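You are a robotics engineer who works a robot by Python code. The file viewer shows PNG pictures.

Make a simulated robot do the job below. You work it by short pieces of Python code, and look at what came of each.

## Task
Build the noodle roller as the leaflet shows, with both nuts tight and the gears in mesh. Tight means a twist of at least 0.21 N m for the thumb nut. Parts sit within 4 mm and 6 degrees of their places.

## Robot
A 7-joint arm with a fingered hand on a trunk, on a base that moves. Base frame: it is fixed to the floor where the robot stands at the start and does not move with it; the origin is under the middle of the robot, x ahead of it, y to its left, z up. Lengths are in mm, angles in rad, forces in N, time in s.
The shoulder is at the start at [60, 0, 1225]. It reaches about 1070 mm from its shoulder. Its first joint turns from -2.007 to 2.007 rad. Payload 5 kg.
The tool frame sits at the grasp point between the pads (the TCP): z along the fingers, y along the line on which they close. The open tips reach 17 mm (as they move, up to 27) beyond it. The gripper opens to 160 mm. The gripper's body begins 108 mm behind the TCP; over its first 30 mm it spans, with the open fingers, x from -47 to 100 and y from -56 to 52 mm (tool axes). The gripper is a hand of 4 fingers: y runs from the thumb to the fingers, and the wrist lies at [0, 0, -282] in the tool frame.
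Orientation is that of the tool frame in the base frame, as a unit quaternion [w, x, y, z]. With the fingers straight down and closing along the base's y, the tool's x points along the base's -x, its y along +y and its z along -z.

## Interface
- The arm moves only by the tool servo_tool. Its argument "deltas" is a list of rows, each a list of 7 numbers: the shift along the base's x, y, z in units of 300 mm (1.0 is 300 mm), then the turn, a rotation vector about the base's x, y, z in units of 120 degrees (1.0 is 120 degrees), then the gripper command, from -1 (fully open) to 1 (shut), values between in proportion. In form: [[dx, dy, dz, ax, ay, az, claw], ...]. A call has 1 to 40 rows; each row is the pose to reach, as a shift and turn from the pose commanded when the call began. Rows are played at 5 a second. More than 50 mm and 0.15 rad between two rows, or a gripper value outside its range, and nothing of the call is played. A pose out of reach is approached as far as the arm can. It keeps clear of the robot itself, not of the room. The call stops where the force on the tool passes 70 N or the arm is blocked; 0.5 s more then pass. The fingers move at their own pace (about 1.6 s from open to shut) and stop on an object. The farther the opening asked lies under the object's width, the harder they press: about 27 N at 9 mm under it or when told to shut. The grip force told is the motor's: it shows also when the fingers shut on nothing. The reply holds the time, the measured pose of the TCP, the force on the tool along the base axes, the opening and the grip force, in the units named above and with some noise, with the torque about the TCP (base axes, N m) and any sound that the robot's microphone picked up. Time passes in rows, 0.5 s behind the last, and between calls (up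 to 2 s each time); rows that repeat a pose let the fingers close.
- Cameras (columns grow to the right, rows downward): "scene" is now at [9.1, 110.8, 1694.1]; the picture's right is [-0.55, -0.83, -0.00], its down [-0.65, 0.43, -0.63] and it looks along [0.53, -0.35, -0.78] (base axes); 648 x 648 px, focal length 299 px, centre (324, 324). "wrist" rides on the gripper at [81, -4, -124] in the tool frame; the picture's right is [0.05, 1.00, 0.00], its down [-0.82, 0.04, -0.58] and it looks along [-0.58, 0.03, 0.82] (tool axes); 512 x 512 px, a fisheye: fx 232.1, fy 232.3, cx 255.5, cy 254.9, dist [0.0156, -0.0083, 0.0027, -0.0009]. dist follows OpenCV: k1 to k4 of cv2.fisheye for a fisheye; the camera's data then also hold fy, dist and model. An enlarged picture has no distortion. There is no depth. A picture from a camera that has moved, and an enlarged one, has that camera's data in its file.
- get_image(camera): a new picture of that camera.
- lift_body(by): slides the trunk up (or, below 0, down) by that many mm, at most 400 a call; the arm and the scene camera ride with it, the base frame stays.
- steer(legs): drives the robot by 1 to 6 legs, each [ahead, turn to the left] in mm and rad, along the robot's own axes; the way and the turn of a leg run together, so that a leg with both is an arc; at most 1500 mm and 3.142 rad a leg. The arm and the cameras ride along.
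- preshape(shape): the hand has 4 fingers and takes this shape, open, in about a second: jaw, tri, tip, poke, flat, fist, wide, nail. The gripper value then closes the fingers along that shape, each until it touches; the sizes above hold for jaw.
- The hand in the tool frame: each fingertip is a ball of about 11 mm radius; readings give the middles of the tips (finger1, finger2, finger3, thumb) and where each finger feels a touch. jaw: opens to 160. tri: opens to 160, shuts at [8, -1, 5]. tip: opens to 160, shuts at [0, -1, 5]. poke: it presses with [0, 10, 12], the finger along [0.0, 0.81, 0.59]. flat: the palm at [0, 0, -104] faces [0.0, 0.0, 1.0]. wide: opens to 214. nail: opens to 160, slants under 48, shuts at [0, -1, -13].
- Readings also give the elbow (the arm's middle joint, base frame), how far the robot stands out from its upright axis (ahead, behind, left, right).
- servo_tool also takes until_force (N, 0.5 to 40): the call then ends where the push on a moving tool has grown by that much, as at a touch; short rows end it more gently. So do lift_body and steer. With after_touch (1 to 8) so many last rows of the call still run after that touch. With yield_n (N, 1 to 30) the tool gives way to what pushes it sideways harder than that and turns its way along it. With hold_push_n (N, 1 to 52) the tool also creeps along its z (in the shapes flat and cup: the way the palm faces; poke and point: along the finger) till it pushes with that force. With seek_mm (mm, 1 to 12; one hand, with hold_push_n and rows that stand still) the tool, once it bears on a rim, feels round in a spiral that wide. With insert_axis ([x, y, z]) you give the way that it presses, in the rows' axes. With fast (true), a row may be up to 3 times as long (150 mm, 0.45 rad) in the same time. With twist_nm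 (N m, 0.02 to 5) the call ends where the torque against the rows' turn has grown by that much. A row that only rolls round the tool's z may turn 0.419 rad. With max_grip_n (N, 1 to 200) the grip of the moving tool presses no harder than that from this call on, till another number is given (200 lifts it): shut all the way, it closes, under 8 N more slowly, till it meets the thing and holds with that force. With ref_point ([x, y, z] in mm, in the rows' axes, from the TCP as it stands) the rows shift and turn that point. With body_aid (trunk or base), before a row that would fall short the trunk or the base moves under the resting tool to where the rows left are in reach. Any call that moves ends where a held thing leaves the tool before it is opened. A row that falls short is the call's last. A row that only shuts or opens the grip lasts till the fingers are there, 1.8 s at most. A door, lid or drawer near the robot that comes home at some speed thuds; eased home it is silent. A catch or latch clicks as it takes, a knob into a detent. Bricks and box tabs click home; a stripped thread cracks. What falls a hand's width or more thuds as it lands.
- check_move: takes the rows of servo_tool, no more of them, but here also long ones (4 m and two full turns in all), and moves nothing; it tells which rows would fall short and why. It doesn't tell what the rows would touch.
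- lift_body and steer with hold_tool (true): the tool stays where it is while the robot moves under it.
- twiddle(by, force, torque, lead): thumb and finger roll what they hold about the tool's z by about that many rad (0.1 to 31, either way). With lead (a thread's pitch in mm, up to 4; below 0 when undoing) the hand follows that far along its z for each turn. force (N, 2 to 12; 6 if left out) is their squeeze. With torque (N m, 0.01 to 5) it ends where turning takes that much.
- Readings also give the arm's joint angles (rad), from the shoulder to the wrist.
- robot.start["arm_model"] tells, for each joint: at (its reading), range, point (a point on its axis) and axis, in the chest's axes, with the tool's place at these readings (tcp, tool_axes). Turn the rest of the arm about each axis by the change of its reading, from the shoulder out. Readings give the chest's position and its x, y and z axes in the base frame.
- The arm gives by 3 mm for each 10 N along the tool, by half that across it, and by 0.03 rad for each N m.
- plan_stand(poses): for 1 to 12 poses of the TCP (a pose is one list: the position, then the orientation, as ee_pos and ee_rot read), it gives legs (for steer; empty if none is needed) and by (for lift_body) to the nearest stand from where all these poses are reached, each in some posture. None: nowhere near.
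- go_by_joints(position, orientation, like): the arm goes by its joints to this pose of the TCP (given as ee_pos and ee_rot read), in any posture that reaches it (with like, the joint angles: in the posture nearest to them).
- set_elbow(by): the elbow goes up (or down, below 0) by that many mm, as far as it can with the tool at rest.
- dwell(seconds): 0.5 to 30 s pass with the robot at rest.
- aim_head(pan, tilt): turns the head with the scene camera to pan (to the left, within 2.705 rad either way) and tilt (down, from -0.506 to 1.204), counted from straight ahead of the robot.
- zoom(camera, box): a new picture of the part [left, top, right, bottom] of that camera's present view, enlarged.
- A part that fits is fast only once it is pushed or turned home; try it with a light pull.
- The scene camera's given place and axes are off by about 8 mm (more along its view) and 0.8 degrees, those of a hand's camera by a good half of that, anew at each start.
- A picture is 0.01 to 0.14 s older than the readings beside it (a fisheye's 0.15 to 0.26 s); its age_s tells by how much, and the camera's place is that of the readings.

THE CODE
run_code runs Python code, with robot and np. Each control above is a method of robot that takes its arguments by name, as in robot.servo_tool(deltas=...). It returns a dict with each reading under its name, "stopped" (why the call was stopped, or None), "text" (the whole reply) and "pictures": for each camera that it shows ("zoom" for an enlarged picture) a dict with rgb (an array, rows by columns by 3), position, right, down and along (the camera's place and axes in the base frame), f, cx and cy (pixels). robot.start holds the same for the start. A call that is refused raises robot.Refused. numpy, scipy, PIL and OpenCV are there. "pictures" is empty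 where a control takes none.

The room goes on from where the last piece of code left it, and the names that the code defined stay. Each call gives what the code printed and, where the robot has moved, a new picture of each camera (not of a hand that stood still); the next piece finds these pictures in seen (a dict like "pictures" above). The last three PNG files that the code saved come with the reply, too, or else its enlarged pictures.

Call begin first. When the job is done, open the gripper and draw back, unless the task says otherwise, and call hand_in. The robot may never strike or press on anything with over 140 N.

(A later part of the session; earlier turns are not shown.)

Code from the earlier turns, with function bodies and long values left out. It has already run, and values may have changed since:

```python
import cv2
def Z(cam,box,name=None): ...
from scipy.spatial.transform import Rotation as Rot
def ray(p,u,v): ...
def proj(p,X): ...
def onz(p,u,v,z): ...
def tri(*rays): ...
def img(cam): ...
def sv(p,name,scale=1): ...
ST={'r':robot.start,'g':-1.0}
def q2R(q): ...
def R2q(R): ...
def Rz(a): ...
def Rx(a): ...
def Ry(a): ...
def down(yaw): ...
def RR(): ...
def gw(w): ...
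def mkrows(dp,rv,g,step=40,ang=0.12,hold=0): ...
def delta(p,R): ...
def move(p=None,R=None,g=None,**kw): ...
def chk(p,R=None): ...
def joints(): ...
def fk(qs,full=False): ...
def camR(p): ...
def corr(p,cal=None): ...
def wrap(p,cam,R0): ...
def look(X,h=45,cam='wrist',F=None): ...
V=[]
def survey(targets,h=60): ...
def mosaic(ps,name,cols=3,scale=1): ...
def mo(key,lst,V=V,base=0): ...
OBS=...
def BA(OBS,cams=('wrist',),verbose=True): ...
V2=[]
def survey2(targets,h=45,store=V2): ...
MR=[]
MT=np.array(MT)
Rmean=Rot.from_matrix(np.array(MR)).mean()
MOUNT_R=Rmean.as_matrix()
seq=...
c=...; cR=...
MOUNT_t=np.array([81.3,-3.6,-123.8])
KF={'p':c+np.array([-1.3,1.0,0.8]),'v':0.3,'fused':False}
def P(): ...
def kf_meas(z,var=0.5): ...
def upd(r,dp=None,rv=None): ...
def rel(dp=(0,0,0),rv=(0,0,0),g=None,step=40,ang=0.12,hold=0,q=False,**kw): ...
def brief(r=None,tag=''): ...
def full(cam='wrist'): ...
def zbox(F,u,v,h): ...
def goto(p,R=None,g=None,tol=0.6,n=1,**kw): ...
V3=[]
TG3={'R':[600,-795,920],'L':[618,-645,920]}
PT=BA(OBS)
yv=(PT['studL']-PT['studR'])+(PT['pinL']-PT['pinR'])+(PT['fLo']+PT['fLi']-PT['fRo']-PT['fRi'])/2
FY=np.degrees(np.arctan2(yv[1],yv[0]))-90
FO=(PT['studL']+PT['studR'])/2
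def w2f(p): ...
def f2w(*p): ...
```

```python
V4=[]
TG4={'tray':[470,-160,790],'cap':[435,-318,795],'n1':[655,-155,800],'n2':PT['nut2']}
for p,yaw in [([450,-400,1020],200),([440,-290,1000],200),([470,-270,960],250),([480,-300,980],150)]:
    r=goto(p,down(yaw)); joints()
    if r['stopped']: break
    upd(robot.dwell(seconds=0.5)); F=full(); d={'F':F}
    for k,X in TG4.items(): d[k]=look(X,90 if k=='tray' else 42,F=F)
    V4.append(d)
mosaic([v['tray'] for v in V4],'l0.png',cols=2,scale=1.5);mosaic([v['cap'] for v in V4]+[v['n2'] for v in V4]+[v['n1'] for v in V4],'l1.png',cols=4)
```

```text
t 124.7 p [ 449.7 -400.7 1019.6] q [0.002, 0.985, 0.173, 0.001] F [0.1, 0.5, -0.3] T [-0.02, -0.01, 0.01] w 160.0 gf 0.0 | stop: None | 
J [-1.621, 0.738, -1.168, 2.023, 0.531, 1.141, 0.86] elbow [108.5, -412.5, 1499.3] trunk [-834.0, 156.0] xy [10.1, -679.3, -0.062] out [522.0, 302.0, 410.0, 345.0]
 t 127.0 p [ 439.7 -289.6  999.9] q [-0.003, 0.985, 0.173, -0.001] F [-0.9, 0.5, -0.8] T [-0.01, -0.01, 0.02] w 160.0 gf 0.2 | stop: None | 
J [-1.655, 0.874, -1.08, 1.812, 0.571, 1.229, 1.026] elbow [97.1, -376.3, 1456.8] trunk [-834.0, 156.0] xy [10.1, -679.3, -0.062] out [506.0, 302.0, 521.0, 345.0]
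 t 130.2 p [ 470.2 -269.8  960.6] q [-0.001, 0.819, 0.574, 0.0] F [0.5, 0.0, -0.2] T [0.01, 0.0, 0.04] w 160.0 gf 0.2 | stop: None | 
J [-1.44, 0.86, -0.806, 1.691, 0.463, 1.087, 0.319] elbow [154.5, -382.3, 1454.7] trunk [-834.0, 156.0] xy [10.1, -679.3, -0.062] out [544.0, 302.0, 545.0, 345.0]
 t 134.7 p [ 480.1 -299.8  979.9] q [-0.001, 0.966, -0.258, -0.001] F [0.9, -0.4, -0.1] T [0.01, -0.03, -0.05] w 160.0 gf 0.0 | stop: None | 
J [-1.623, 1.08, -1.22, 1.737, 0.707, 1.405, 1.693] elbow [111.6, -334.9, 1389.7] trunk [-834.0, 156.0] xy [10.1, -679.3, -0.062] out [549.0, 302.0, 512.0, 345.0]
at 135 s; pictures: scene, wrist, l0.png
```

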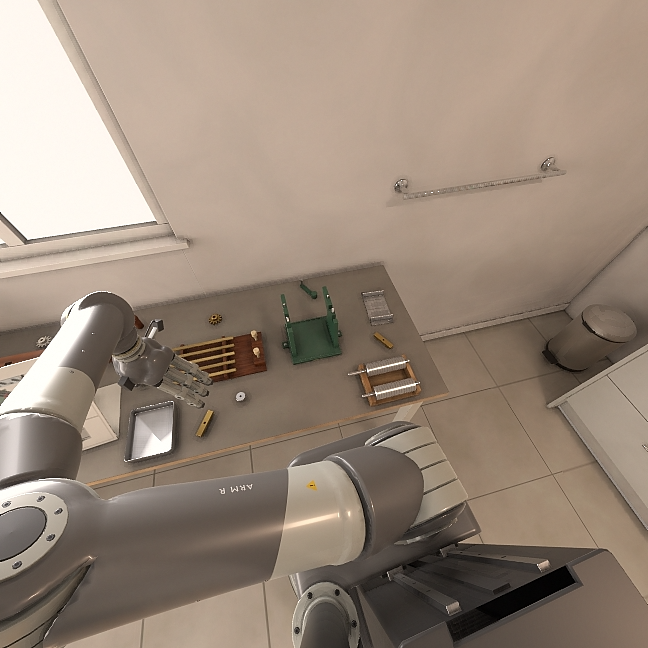

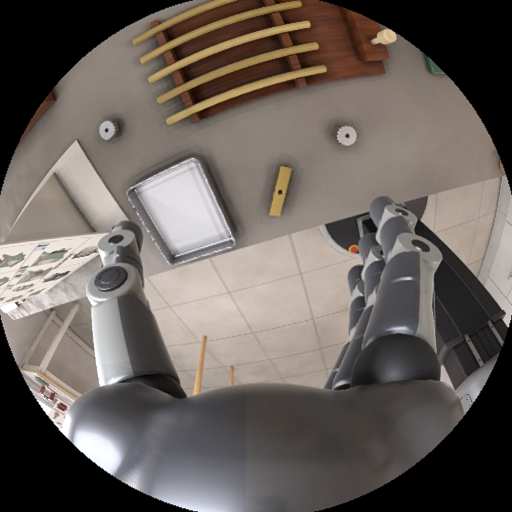

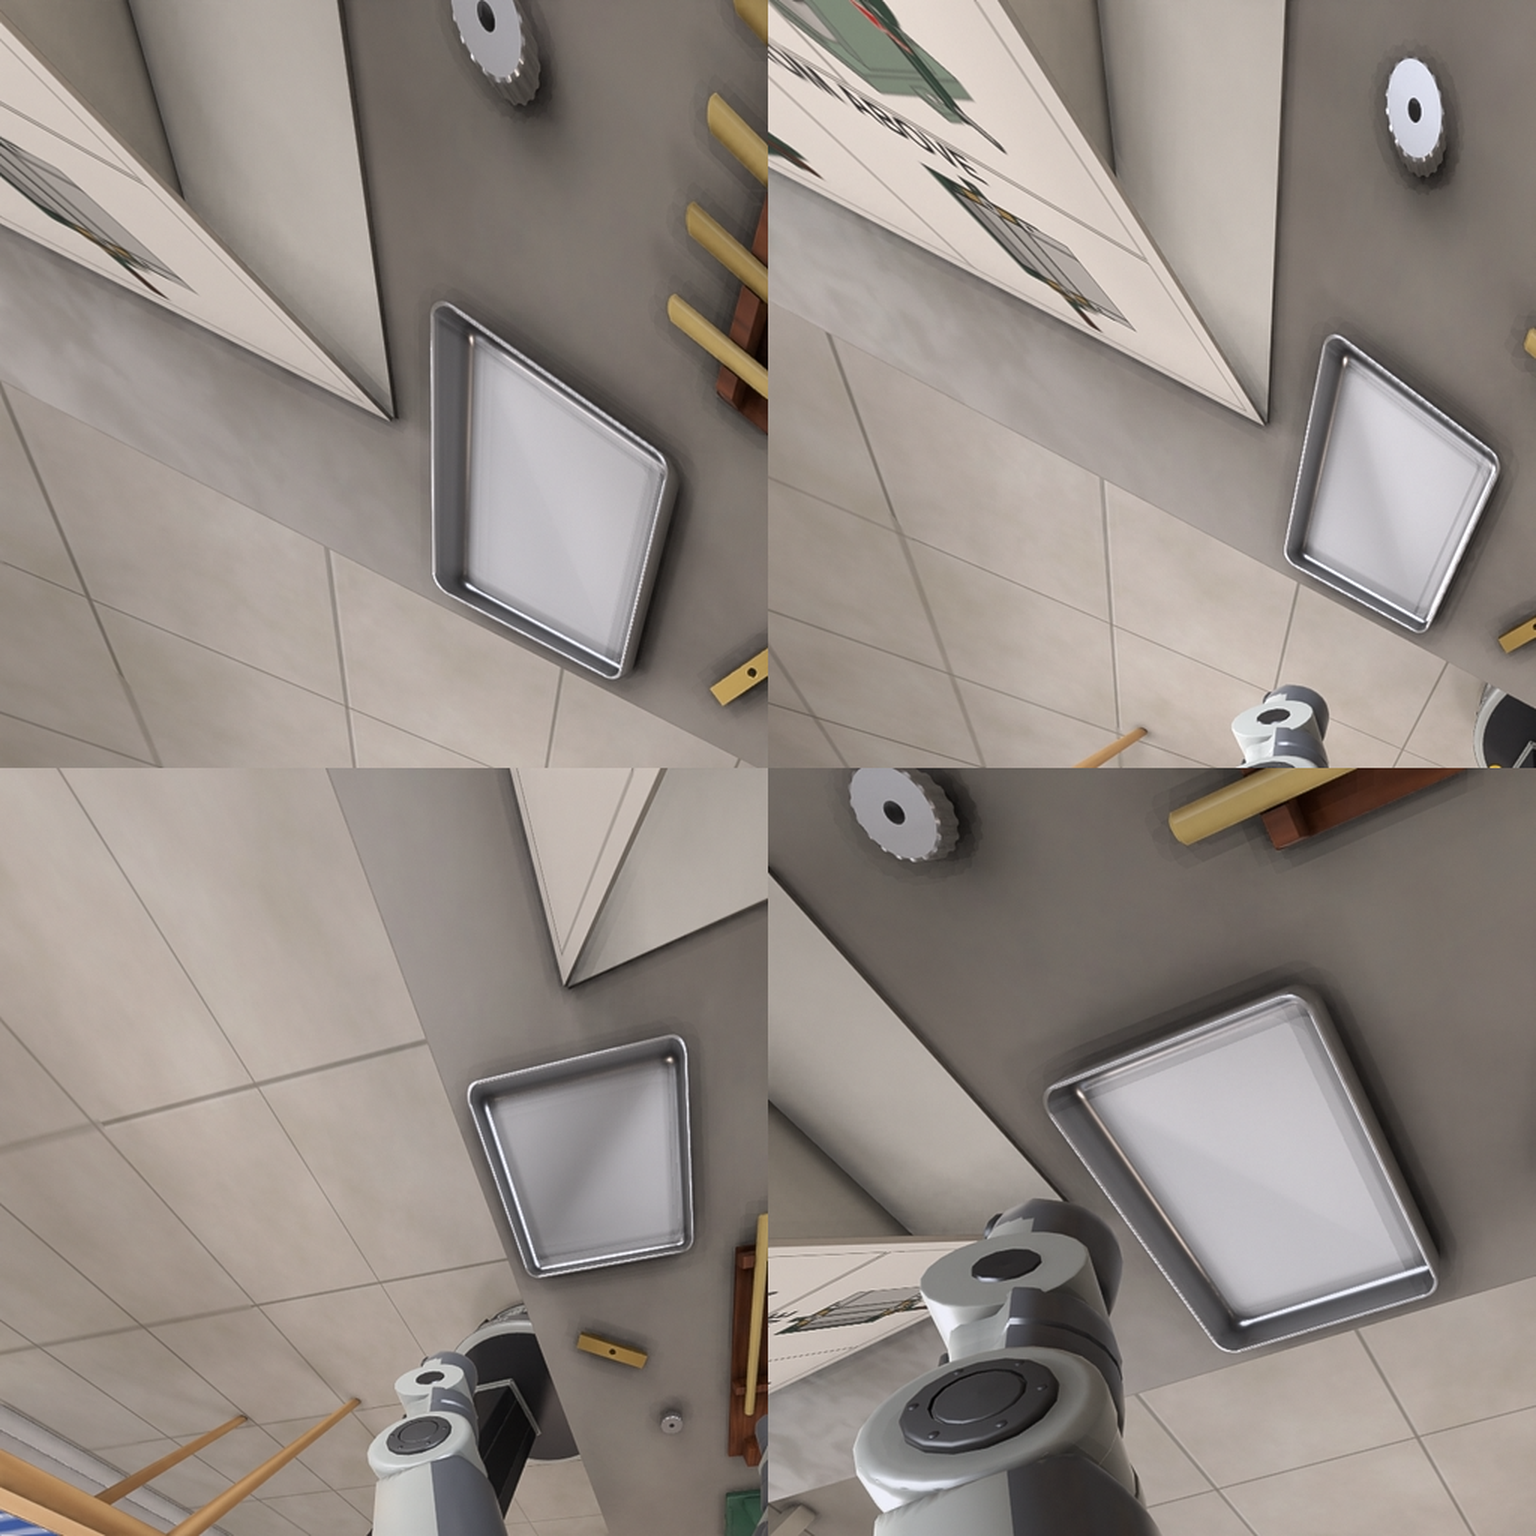

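```python
def ortho(p,O,U,Vv,hw,hh=None,s=4,grid=10,marks=()):
    # plane through O with axes U (picture right), Vv (picture up); half width hw mm; s px per mm
    hh=hh or hw; p=corr(p); O=np.array(O,float);U=np.array(U,float);Vv=np.array(Vv,float)
    a=np.arange(-hw*s,hw*s)/s; b=np.arange(hh*s,-hh*s,-1)/s
    A,B=np.meshgrid(a,b); X=O+A[...,None]*U+B[...,None]*Vv
    uv=proj(p,X).astype(np.float32)
    im=cv2.remap(p['rgb'],uv[...,0]-0.5*0,uv[...,1]-0.5*0,cv2.INTER_CUBIC).copy()
    if grid:
        ov=im.copy()
        for t in range(-int(hw//grid)*grid,int(hw)+1,grid):
            x=int((t+hw)*s); cv2.line(ov,(x,0),(x,im.shape[0]),(255,0,0) if t==0 else (0,255,255),1)
        for t in range(-int(hh//grid)*grid,int(hh)+1,grid):
            y=int((hh-t)*s); cv2.line(ov,(0,y),(im.shape[1],y),(255,0,0) if t==0 else (0,255,255),1)
        im=cv2.addWeighted(ov,0.3,im,0.7,0)
    return im
def top(p,O,yaw,hw,hh=None,s=4,grid=10):
    # picture up = heading yaw, picture right = to its right
    return ortho(p,O,Rz(yaw)@[0,-1,0],Rz(yaw)@[1,0,0],hw,hh,s,grid)
def m2(key,lst,V,sc=1.5,cols=2):
    return [(V[int(u/sc//512)+cols*int(v/sc//512)][key],(u/sc)%512,(v/sc)%512) for u,v in lst]
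def T(obs): return tri(*[ray(corr(p),u,v) for p,u,v in obs])
print('RL',T(m2('tray',[(436,304),(1329,336),(684,1038),(1047,1092)],V4)))
print('RR',T(m2('tray',[(667,468),(1499,464),(691,1250),(1301,988)],V4)))
print('FL',T(m2('tray',[(435,585),(1286,559),(470,1085),(1224,1349)],V4)))
print('FR',T(m2('tray',[(620,678),(1422,631),(531,1275),(1434,1290)],V4)))
print('leaf',T(m2('tray',[(393,420),(1266,426),(567,988)],V4)))
print('nut1',T(m2('tray',[(486,15),(1414,110),(894,812)],V4)))
mosaic([top(v['tray'],[465,-165,806],FY,90,s=4) for v in V4],'l0.png',cols=2)
mosaic([v['cap'] for v in V4]+[v['n2'] for v in V4[:2]]+[V4[3]['n2'],V4[3]['n1'],V4[1]['n1']],'l1.png',cols=3)
```

```text
RL (array([ 549.968, -123.754,  803.315]), [1.6, 1.9, 1.7, 2.2])
RR (array([ 533.878, -245.154,  805.128]), [1.8, 1.8, 1.0, 3.0])
FL (array([ 406.969, -103.67 ,  803.323]), [1.3, 1.9, 1.7, 1.3])
FR (array([ 390.756, -224.332,  802.533]), [2.5, 0.7, 0.6, 2.1])
leaf (array([487.072, -78.104, 785.415]), [0.5, 1.1, 0.7])
nut1 (array([ 646.22 , -151.132,  799.111]), [0.2, 0.5, 0.3])
at 135 s; pictures: l0.png, l1.png
```

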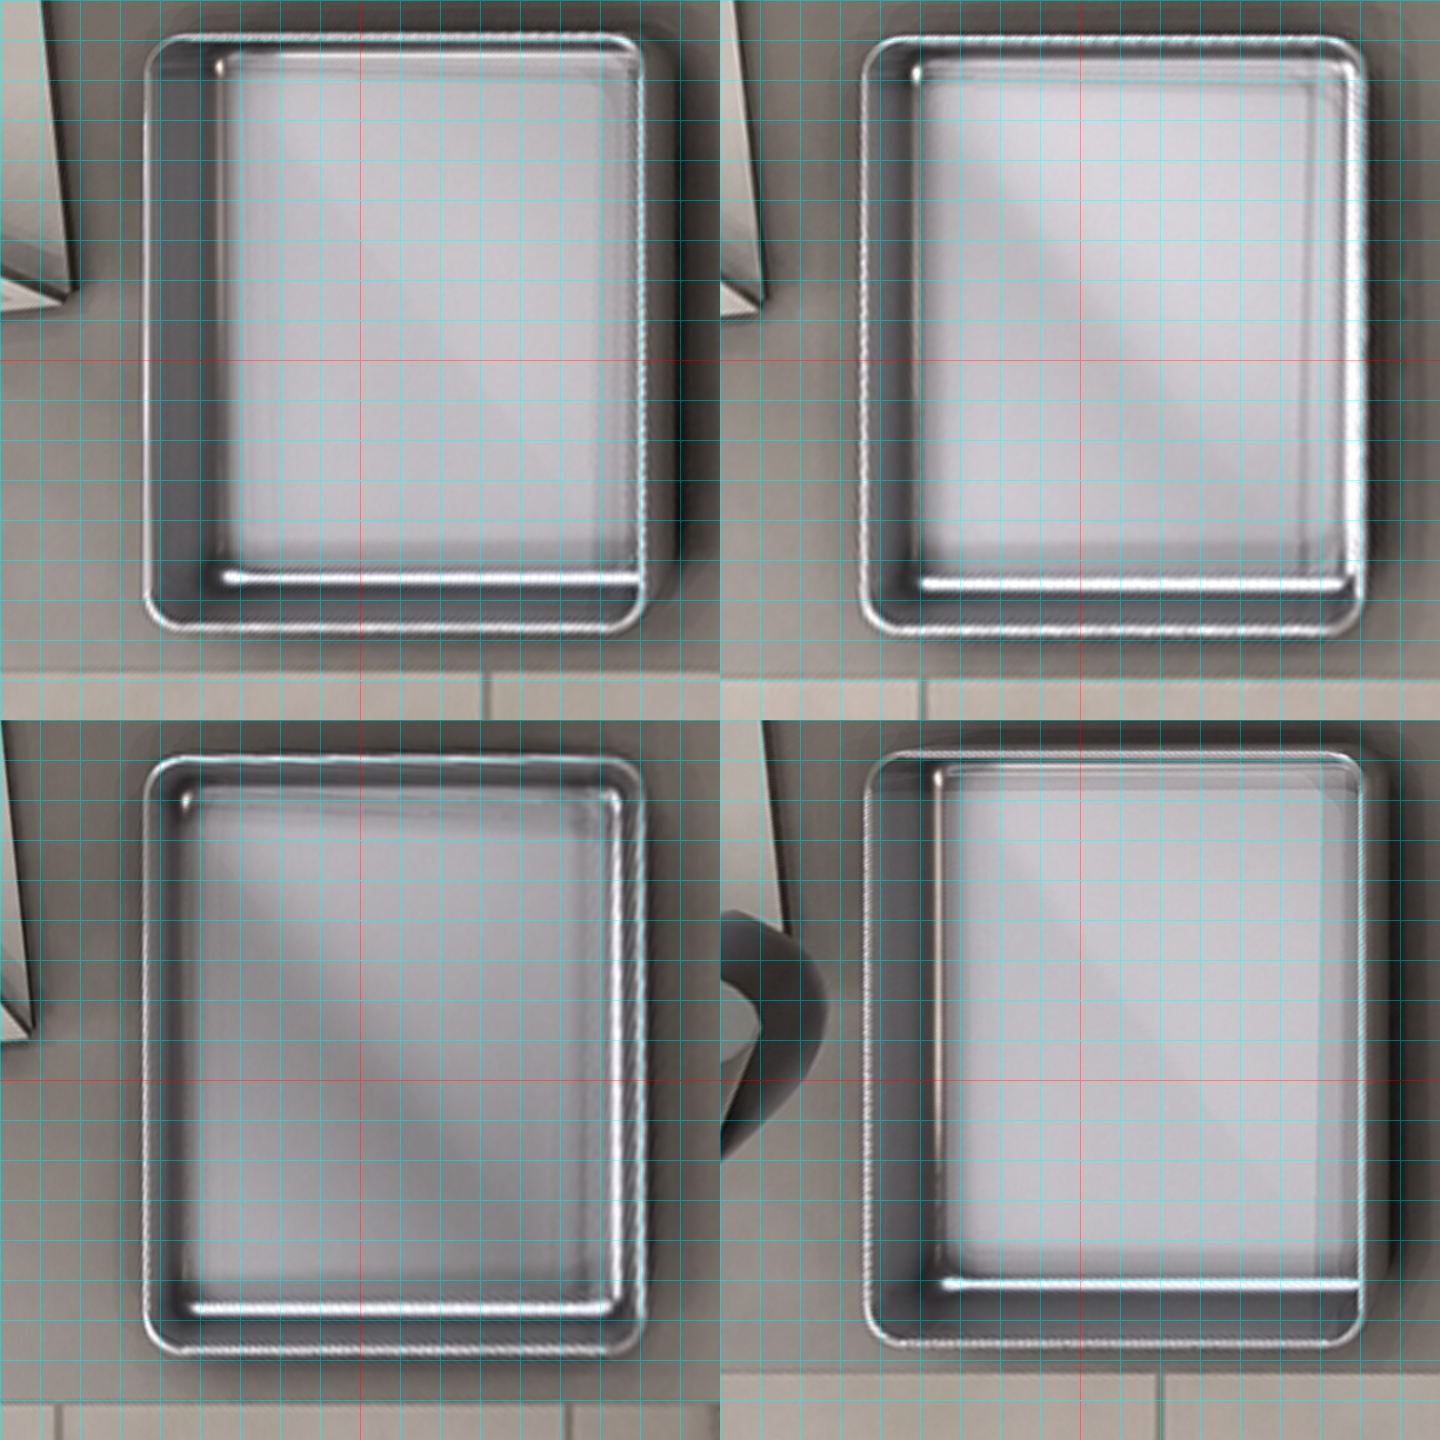

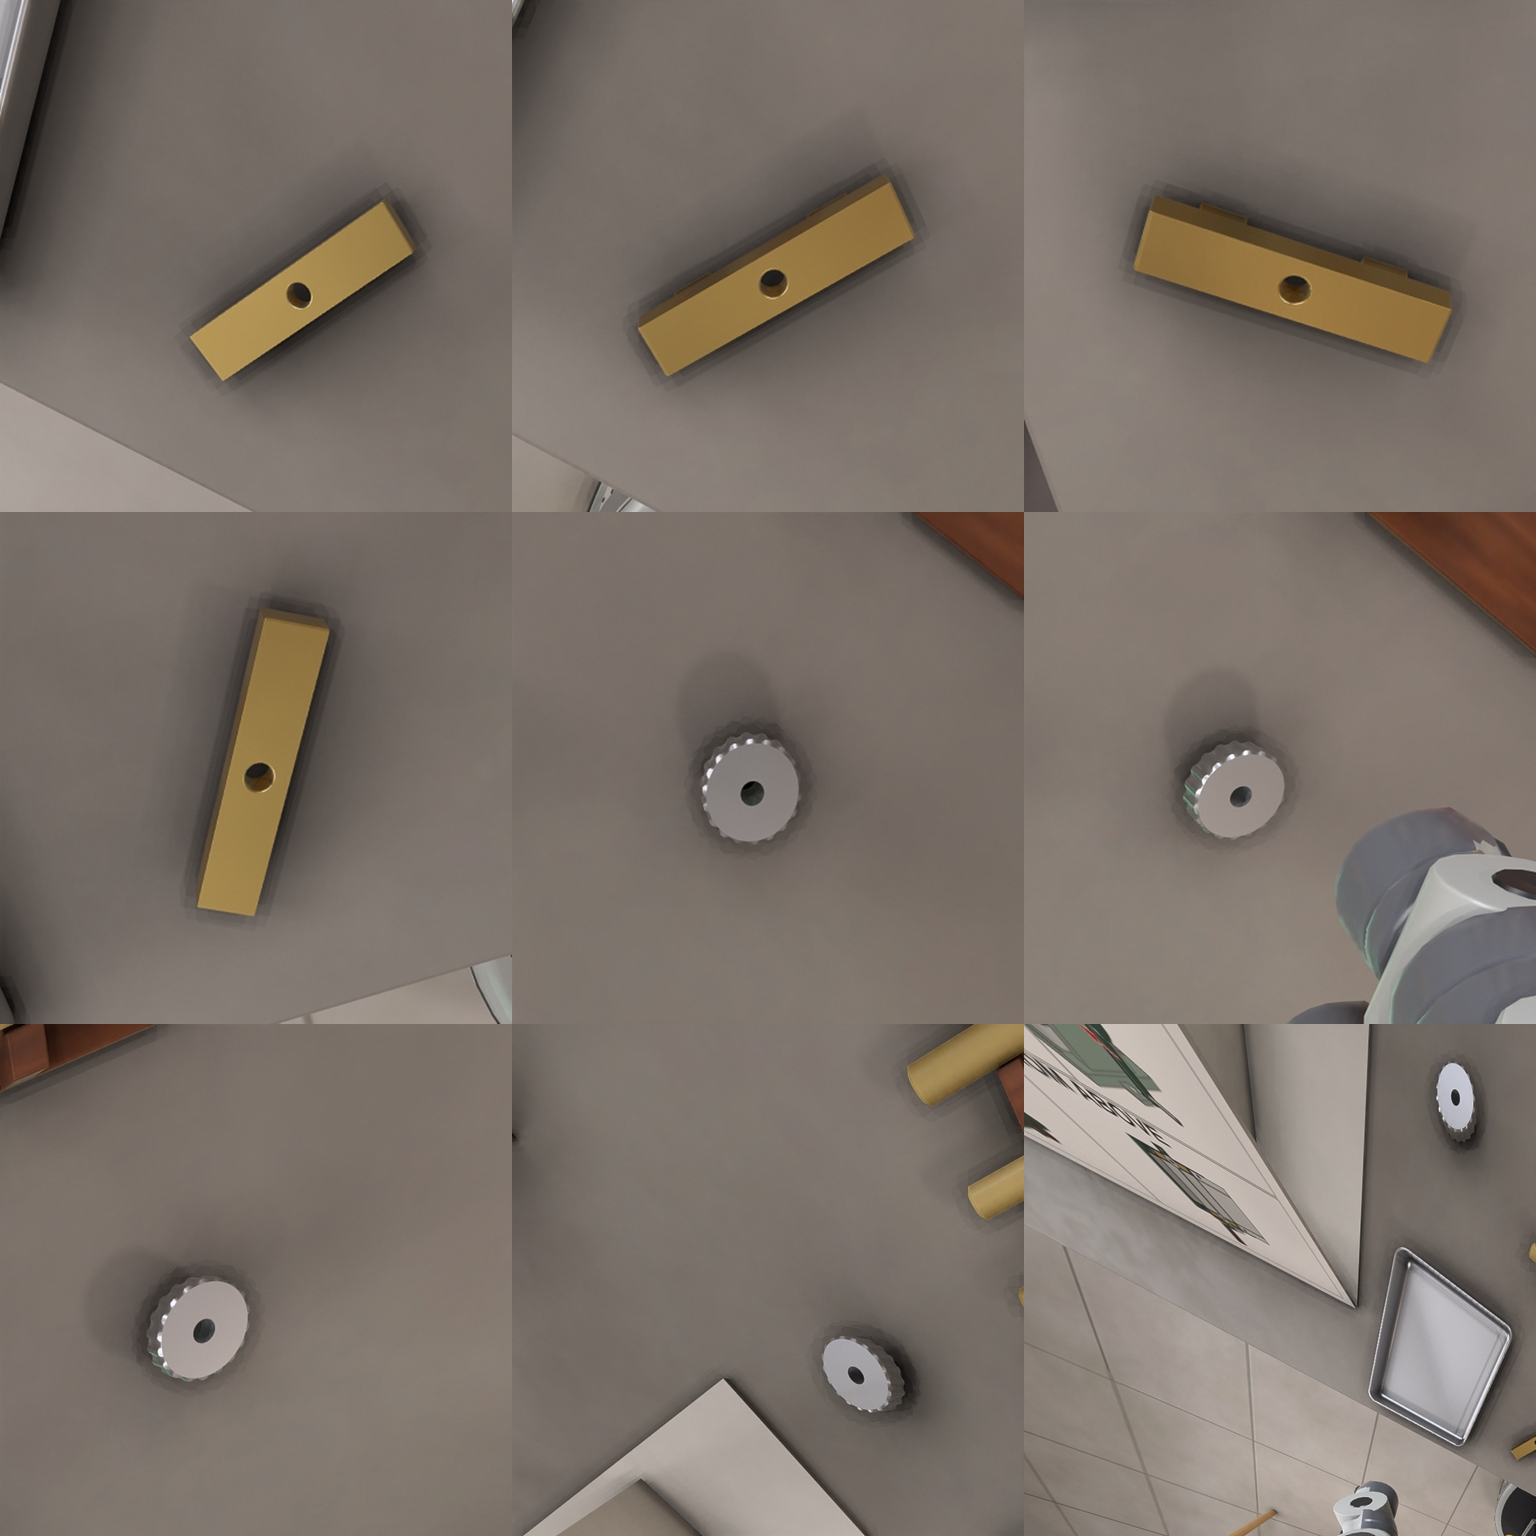

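```python
TRAY=np.array([465,-165,806])+Rz(FY)@[6.6,-8.5,0]; print(TRAY)
upd(robot.set_elbow(by=150)); joints()
goto([450,-330,1000],down(90+FY)); joints()
upd(robot.set_elbow(by=150)); joints()
robot.aim_head(pan=0.3,tilt=0.95)
ims=[]
for sh,w in [('jaw',160),('jaw',20),('tip',30),('nail',30),('tri',30),('wide',160)]:
    if sh!=ST['r']['shape']: upd(robot.preshape(shape=sh))
    r=rel(g=gw(w),hold=2,q=True); print(sh,w,r['grip_width'],r['fingertips'])
    ims.append(look(P()+[0,0,70],54,'scene'))
mosaic(ims,'l0.png',scale=0.8)
```

```text
[ 470.433 -174.29   806.   ]
J [-1.114, 0.663, -0.393, 1.737, 0.084, 0.944, 2.337] elbow [217.1, -460.5, 1510.8] trunk [-834.0, 156.0] xy [10.1, -679.3, -0.062] out [548.0, 302.0, 513.0, 345.0]
 t 140.6 p [ 450.1 -329.8 1000.2] q [-0.001, -0.659, 0.752, 0.001] F [0.1, -0.8, 0.0] T [0.02, 0.0, 0.02] w 160.0 gf 0.0 | stop: None | 
J [-1.634, 0.857, -1.114, 1.88, 0.583, 1.211, 2.99] elbow [104.3, -379.1, 1465.2] trunk [-834.0, 156.0] xy [10.1, -679.3, -0.062] out [527.0, 302.0, 436.0, 345.0]
J [-1.627, 0.846, -1.1, 1.88, 0.572, 1.199, 3.002] elbow [106.2, -381.1, 1464.3] trunk [-834.0, 156.0] xy [10.1, -679.3, -0.062] out [527.0, 302.0, 436.0, 345.0]
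jaw 160 160.0 [[30.2, 89.8, 6.7], [-0.1, 90.1, 5.6], [-29.3, 89.9, 5.8], [0.1, -91.6, 3.6]]
jaw 20 19.4 [[29.8, 19.6, 6.0], [0.6, 19.7, 5.5], [-30.2, 20.6, 6.1], [0.1, -21.7, 4.2]]
tip 30 29.8 [[29.7, 121.3, -12.3], [0.6, 25.2, 6.2], [-29.6, 120.4, -11.7], [-0.2, -27.9, 4.0]]
nail 30 31.4 [[29.6, 125.1, -14.2], [0.8, 26.2, -12.2], [-30.4, 125.4, -14.7], [-0.3, -29.3, -14.2]]
tri 30 31.0 [[30.3, 24.8, 5.4], [-0.7, 25.3, 6.5], [-30.0, 121.8, -13.3], [0.3, -27.8, 3.9]]
wide 160 203.6 [[29.7, 116.6, -10.7], [0.1, 117.8, -12.2], [-29.1, 116.0, -6.9], [0.4, -119.4, -16.1]]
at 161 s; pictures: scene, wrist, l0.png
```

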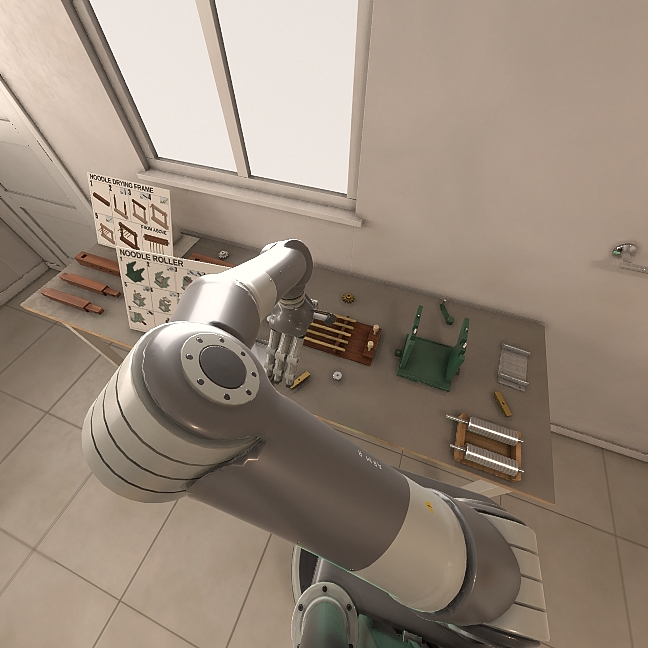

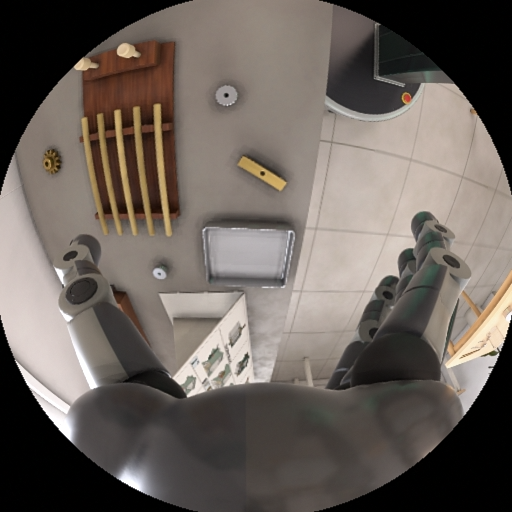

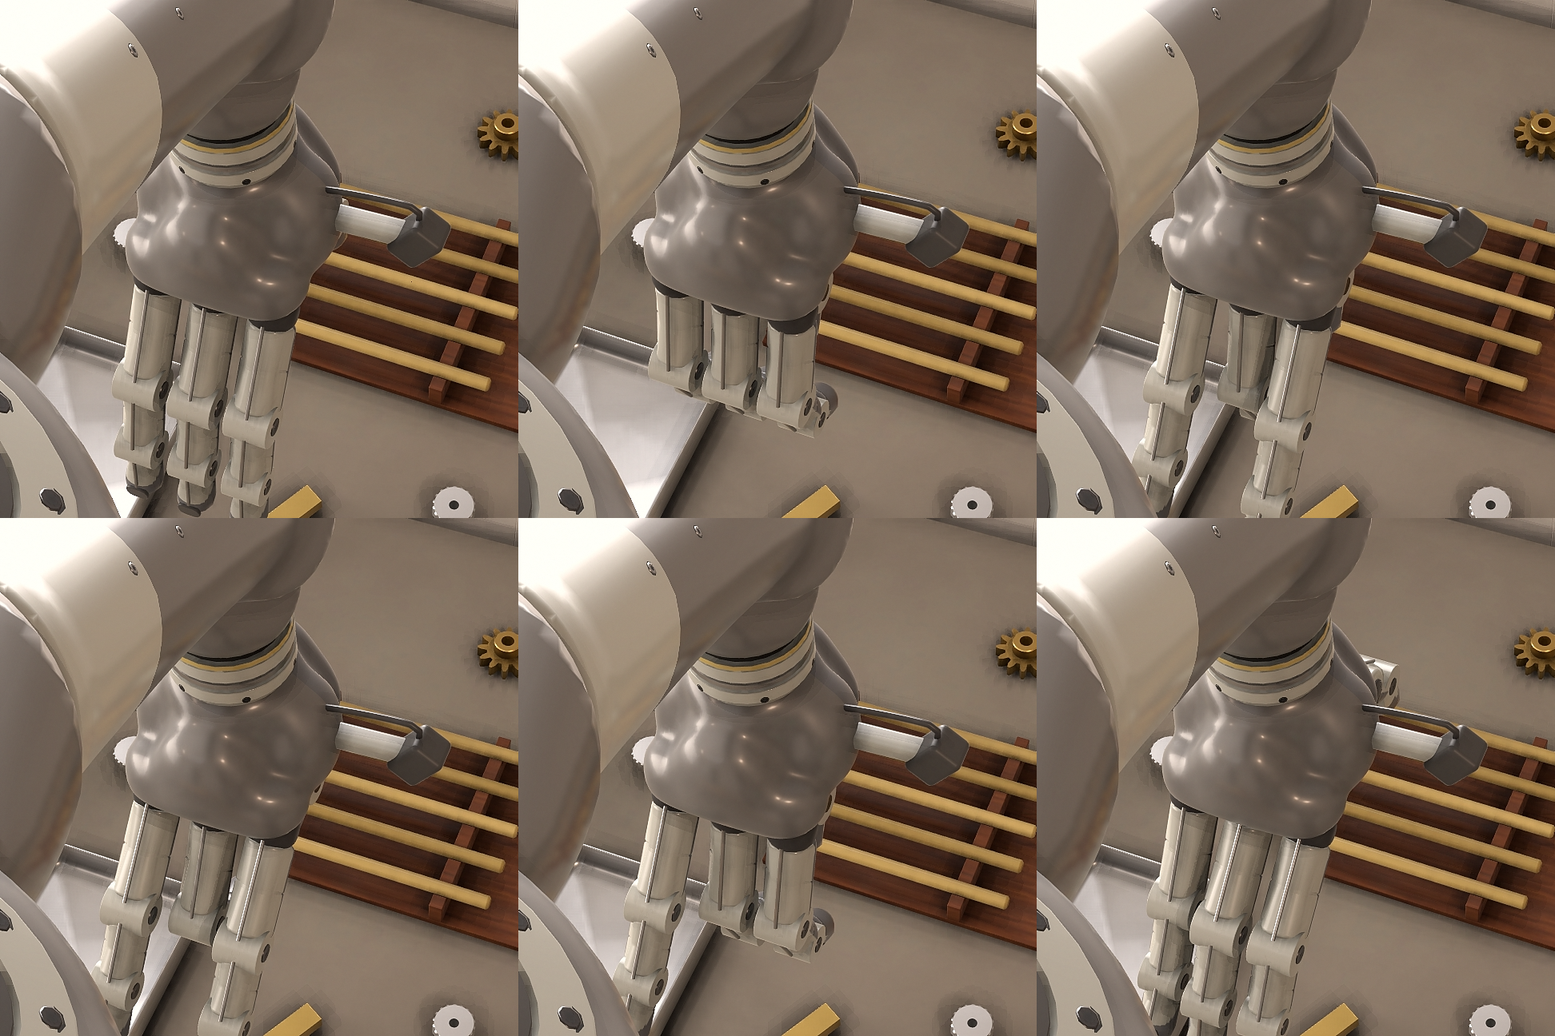

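```python
def shape(s):
    r=upd(robot.preshape(shape=s)); ST['g']=-1.0; return r
def gww(w): return float(np.clip(1-2*w/214,-1,1))
goto([450,-300,1000],down(170)); goto([450,-260,1000],down(270+FY))
upd(robot.set_elbow(by=100)); joints()
for w in [175,150]:
    r=rel(g=gww(w),hold=2,q=True); print(w,r['grip_width'],r['fingertips'])
goto([TRAY[0],TRAY[1],870],down(270+FY),g=gww(178)); joints()
upd(robot.dwell(seconds=0.5)); F=full()
sv(top(F,[*TRAY[:2],805],FY,110,s=4),'l0.png')
```

```text
t 167.2 p [ 449.6 -299.8 1000.1] q [0.003, 0.996, -0.088, 0.0] F [0.1, -0.7, 0.7] T [-0.01, 0.01, 0.0] w 203.6 gf 0.0 | stop: None | 
 t 171.7 p [ 449.8 -259.  1000. ] q [0.001, 0.752, 0.659, 0.002] F [0.0, 0.0, -1.6] T [0.02, 0.0, 0.01] w 203.6 gf 0.0 | stop: None | 
J [-1.136, 0.63, -0.305, 1.703, -0.026, 0.981, 0.532] elbow [202.1, -460.5, 1515.2] trunk [-834.0, 156.0] xy [10.1, -679.3, -0.062] out [548.0, 302.0, 556.0, 345.0]
175 175.7 [[29.8, 98.8, 2.3], [0.3, 97.7, 2.4], [-30.3, 98.8, 1.8], [0.0, -99.1, -0.1]]
150 149.5 [[29.6, 85.0, 7.3], [-0.2, 86.3, 6.2], [-30.2, 85.0, 6.1], [-0.4, -88.4, 3.8]]
 t 177.6 p [ 470.5 -173.6  868.8] q [-0.002, 0.751, 0.66, 0.0] F [0.1, -0.4, -0.7] T [-0.01, -0.01, 0.0] w 173.5 gf 0.1 | stop: None | 
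J [-1.121, 1.007, -0.239, 1.374, 0.042, 0.929, 0.606] elbow [246.4, -383.4, 1401.5] trunk [-834.0, 156.0] xy [10.1, -679.3, -0.062] out [544.0, 302.0, 642.0, 345.0]
at 178 s; pictures: scene, wrist, l0.png
```

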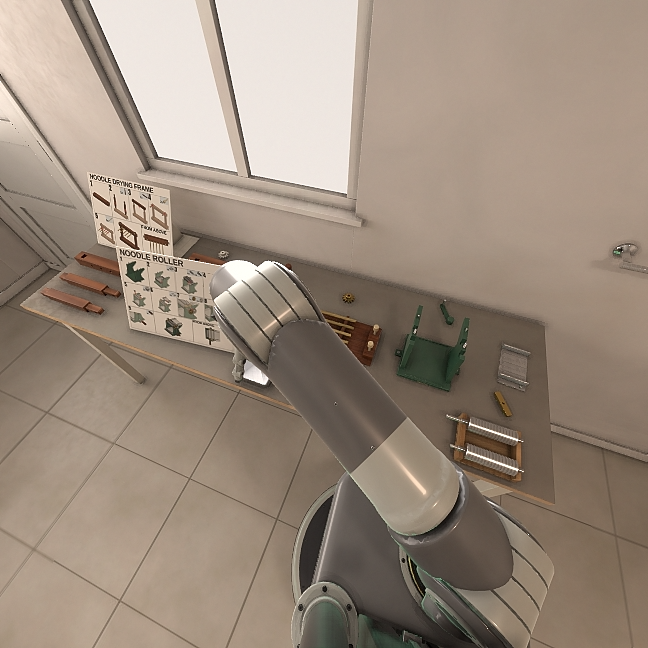

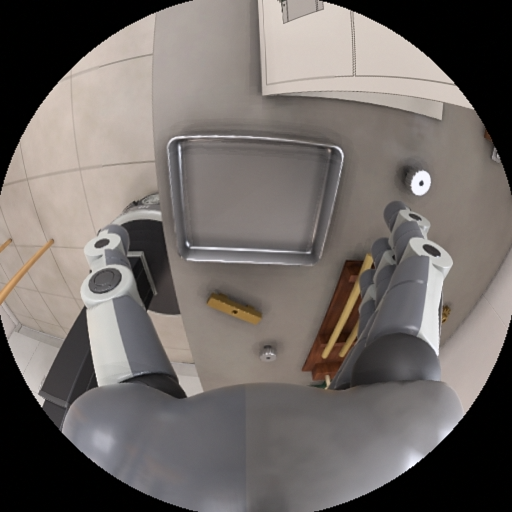

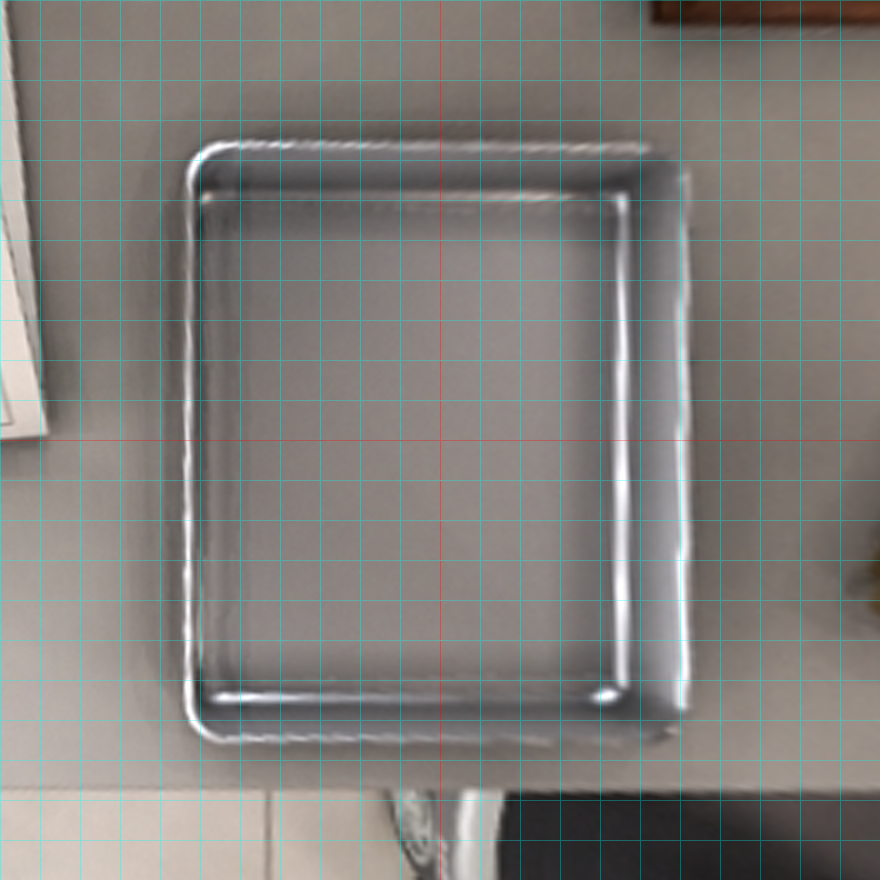

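```python
r=goto([TRAY[0],TRAY[1],802],down(270+FY),until_force=6)
if not r['stopped']:
    r=rel(g=gww(155),hold=1); r=rel(g=gww(125),hold=5,max_grip_n=15); print(r['fingertips'])
    r=rel((0,0,25),step=8,hold=3); print(r['fingertips'])
```

```text
t 182.1 p [ 470.7 -173.9  802.6] q [0.002, 0.754, 0.657, -0.002] F [0.3, 0.2, -0.4] T [-0.02, 0.02, -0.02] w 173.5 gf 0.1 | stop: None | 
 t 183.2 p [ 470.7 -173.9  802.6] q [0.002, 0.754, 0.657, -0.002] F [0.5, -1.1, -0.4] T [0.0, 0.02, -0.02] w 154.3 gf 0.1 | stop: None | mean force: [0.0, 0.11, -0.08]
 t 185.1 p [ 470.7 -173.9  802.6] q [0.002, 0.754, 0.657, -0.002] F [1.1, -0.1, 0.1] T [0.01, 0.04, -0.01] w 145.7 gf 15.6 | stop: None | mean force: [-0.07, 0.13, 0.05] ; touch: [[29.7, 73.5, 3.1], [0.0, 73.5, 4.3], [-30.1, 74.8, 4.2], [0.1, -76.3, -2.8]]
[[29.8, 83.3, 7.5], [0.3, 82.4, 5.8], [-29.7, 83.1, 6.1], [0.1, -86.3, 4.9]]
 t 186.6 p [ 470.3 -173.7  827. ] q [0.002, 0.754, 0.657, -0.002] F [-0.3, -0.6, -0.8] T [-0.01, 0.01, -0.02] w 145.7 gf 14.9 | stop: None | mean force: [-0.03, -0.15, -1.77] ; touch: [[30.3, 74.0, 3.0], [-1.1, 73.1, 4.5], [-30.4, 74.1, 3.7], [0.6, -75.7, -2.1]]
[[29.8, 83.3, 7.5], [0.3, 82.4, 5.8], [-29.7, 83.1, 6.1], [0.1, -86.3, 4.9]]
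at 187 s; pictures: scene, wrist
```

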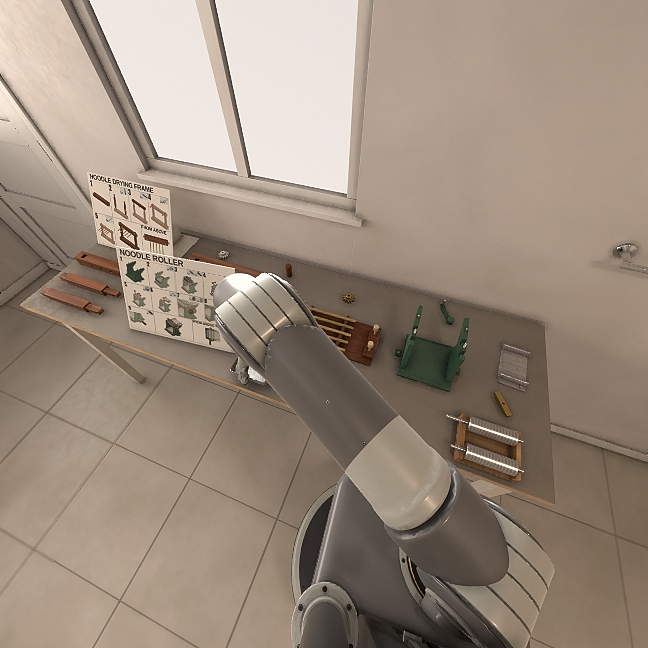

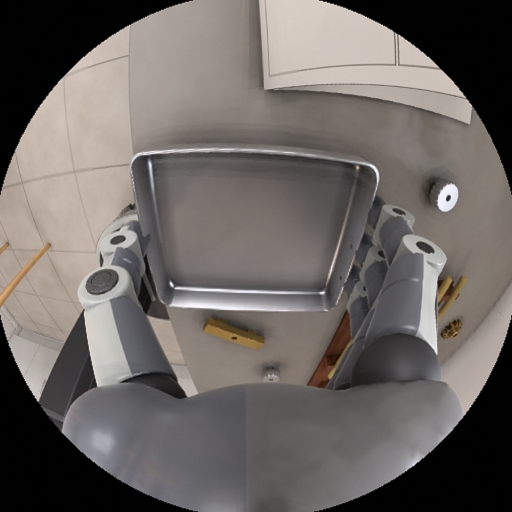

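```python
RT=down(270+FY)
goto([450,-200,900],RT,n=0,step=25)
goto(f2w(-180,0,900),RT,step=30)
goto(f2w(-180,0,832),RT,step=20,until_force=5); joints()
upd(robot.dwell(seconds=0.5)); F=full()
sv(top(F,P()+[0,0,2.5],FY,110,s=4),'l0.png')
robot.aim_head(pan=-0.1,tilt=1.0)
sv(look(f2w(-100,0,850),80,'scene'),'l1.png')
```

```text
t 188.0 p [ 447.7 -200.5  897.5] q [0.002, 0.752, 0.659, 0.0] F [0.3, 0.5, -1.8] T [0.0, -0.01, 0.0] w 145.7 gf 15.1 | stop: None | touch: [[29.2, 74.2, 2.7], [-0.3, 73.6, 4.6], [-29.5, 74.1, 5.0], [0.1, -75.9, -2.9]]
 t 191.1 p [ 432.1 -561.6  903.7] q [0.002, 0.752, 0.659, 0.0] F [-0.4, -0.2, 0.0] T [0.02, -0.02, 0.02] w 125.1 gf 15.5 | stop: stopped in row 14: the held thing left the tool; the commanded pose is now the measured one | stopped in row 14: the held thing left the tool; the commanded pose is now the measured one
 t 198.3 p [ 422.4 -696.5  831.5] q [-0.003, 0.751, 0.661, -0.001] F [0.3, 0.2, 0.0] T [0.02, -0.01, 0.01] w 122.0 gf 0.1 | stop: None | 
J [-0.052, 0.682, -0.028, 2.353, 0.161, 0.131, -0.133] elbow [343.1, -686.3, 1498.7] trunk [-834.0, 156.0] xy [10.1, -679.3, -0.062] out [509.0, 302.0, 345.0, 345.0]
at 200 s; pictures: scene, wrist, l0.png, l1.png
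```

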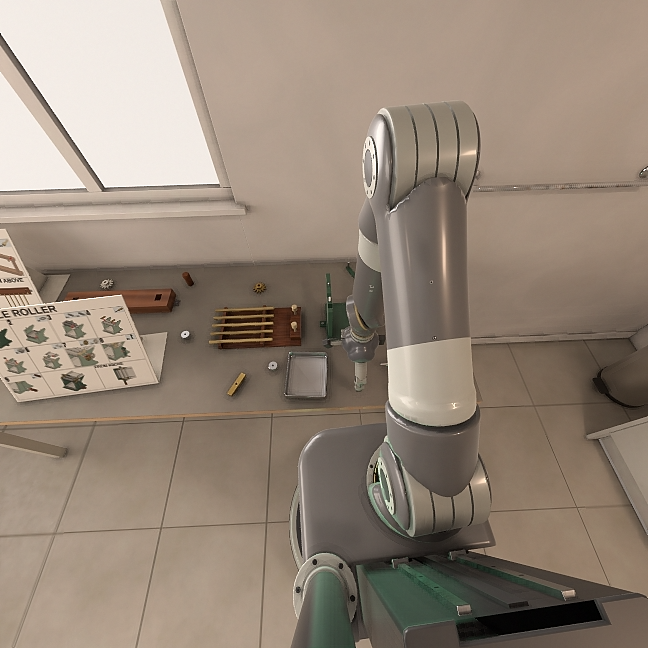

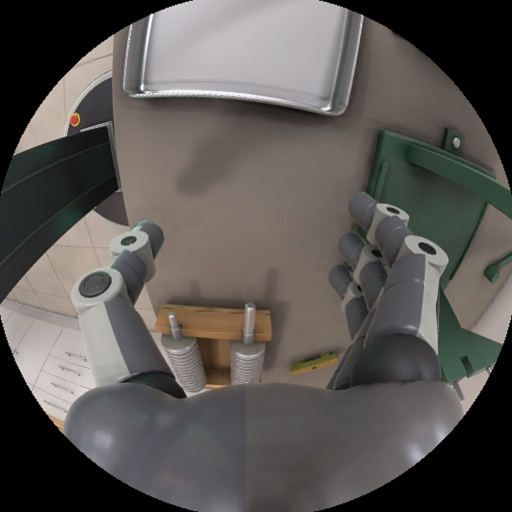

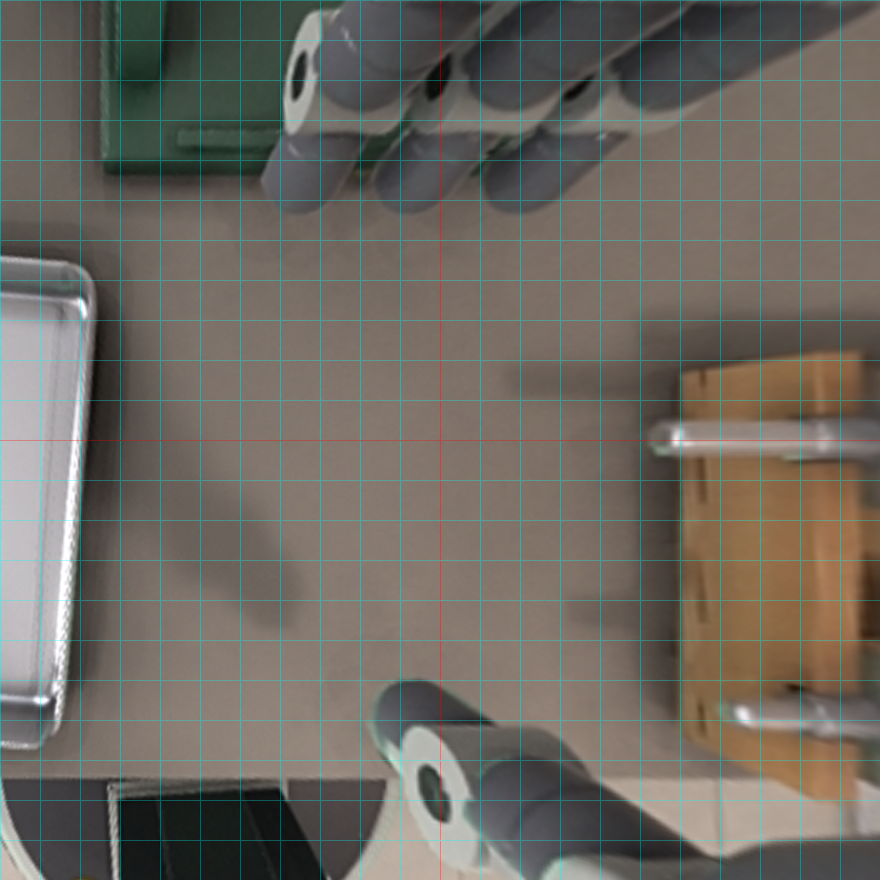

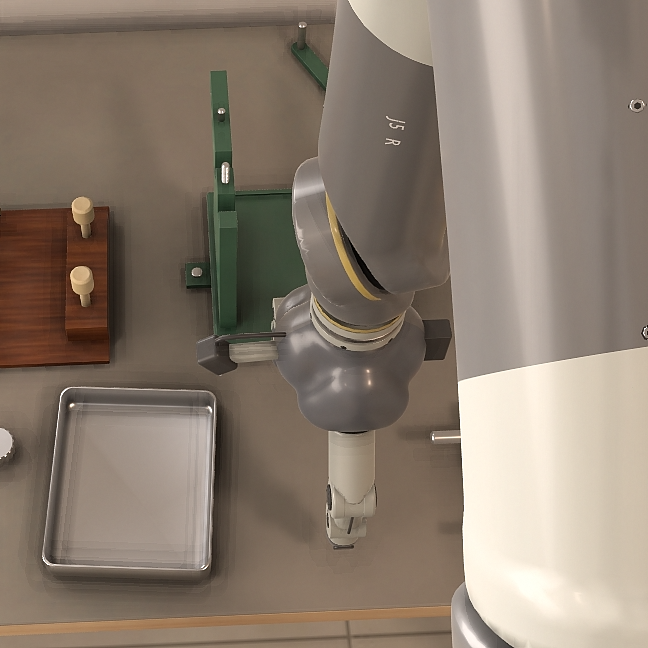

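```python
class Stop(Exception): pass
_rel=rel
def rel(*a,ok=False,**kw):
    r=_rel(*a,**kw)
    if r['stopped'] and not ok: raise Stop(r['stopped'])
    return r
goto(f2w(-180,0,980),RT)
shape('jaw')
V5=[]
goto(f2w(-220,110,960),down(180+FY)); upd(robot.dwell(seconds=0.5)); F=full(); V5.append(look(f2w(-195,150,800),110,F=F)); n2=look(PT['nut2'],42,F=F)
goto(f2w(-195,200,930),down(90+FY)); joints(); upd(robot.dwell(seconds=0.5)); F=full(); V5.append(look(f2w(-195,150,800),110,F=F))
mosaic([top(v,f2w(-195,150,805),FY,90,s=4) for v in V5]+[top(n2,PT['nut2'],FY,30,s=8)],'l0.png',cols=2)
```

```text
t 201.9 p [ 422.6 -696.4  980.1] q [0.002, 0.751, 0.66, 0.0] F [-0.4, 0.2, -0.3] T [0.04, 0.02, 0.0] w 122.1 gf 0.0 | stop: None | 
 t 206.6 p [ 396.7 -582.5  960.8] q [-0.002, 0.998, -0.065, 0.002] F [-0.6, -0.2, -0.2] T [0.0, 0.03, -0.01] w 158.3 gf 0.0 | stop: None | 
 t 211.1 p [ 434.3 -496.5  930. ] q [-0.002, -0.66, 0.752, 0.0] F [-0.4, -0.2, 0.6] T [0.03, 0.02, 0.0] w 158.3 gf 0.1 | stop: None | 
J [-1.29, 0.663, -0.855, 2.236, 0.702, 0.742, 2.779] elbow [182.4, -451.3, 1512.0] trunk [-834.0, 156.0] xy [10.1, -679.3, -0.062] out [523.0, 302.0, 345.0, 345.0]
at 212 s; pictures: scene, wrist, l0.png
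```

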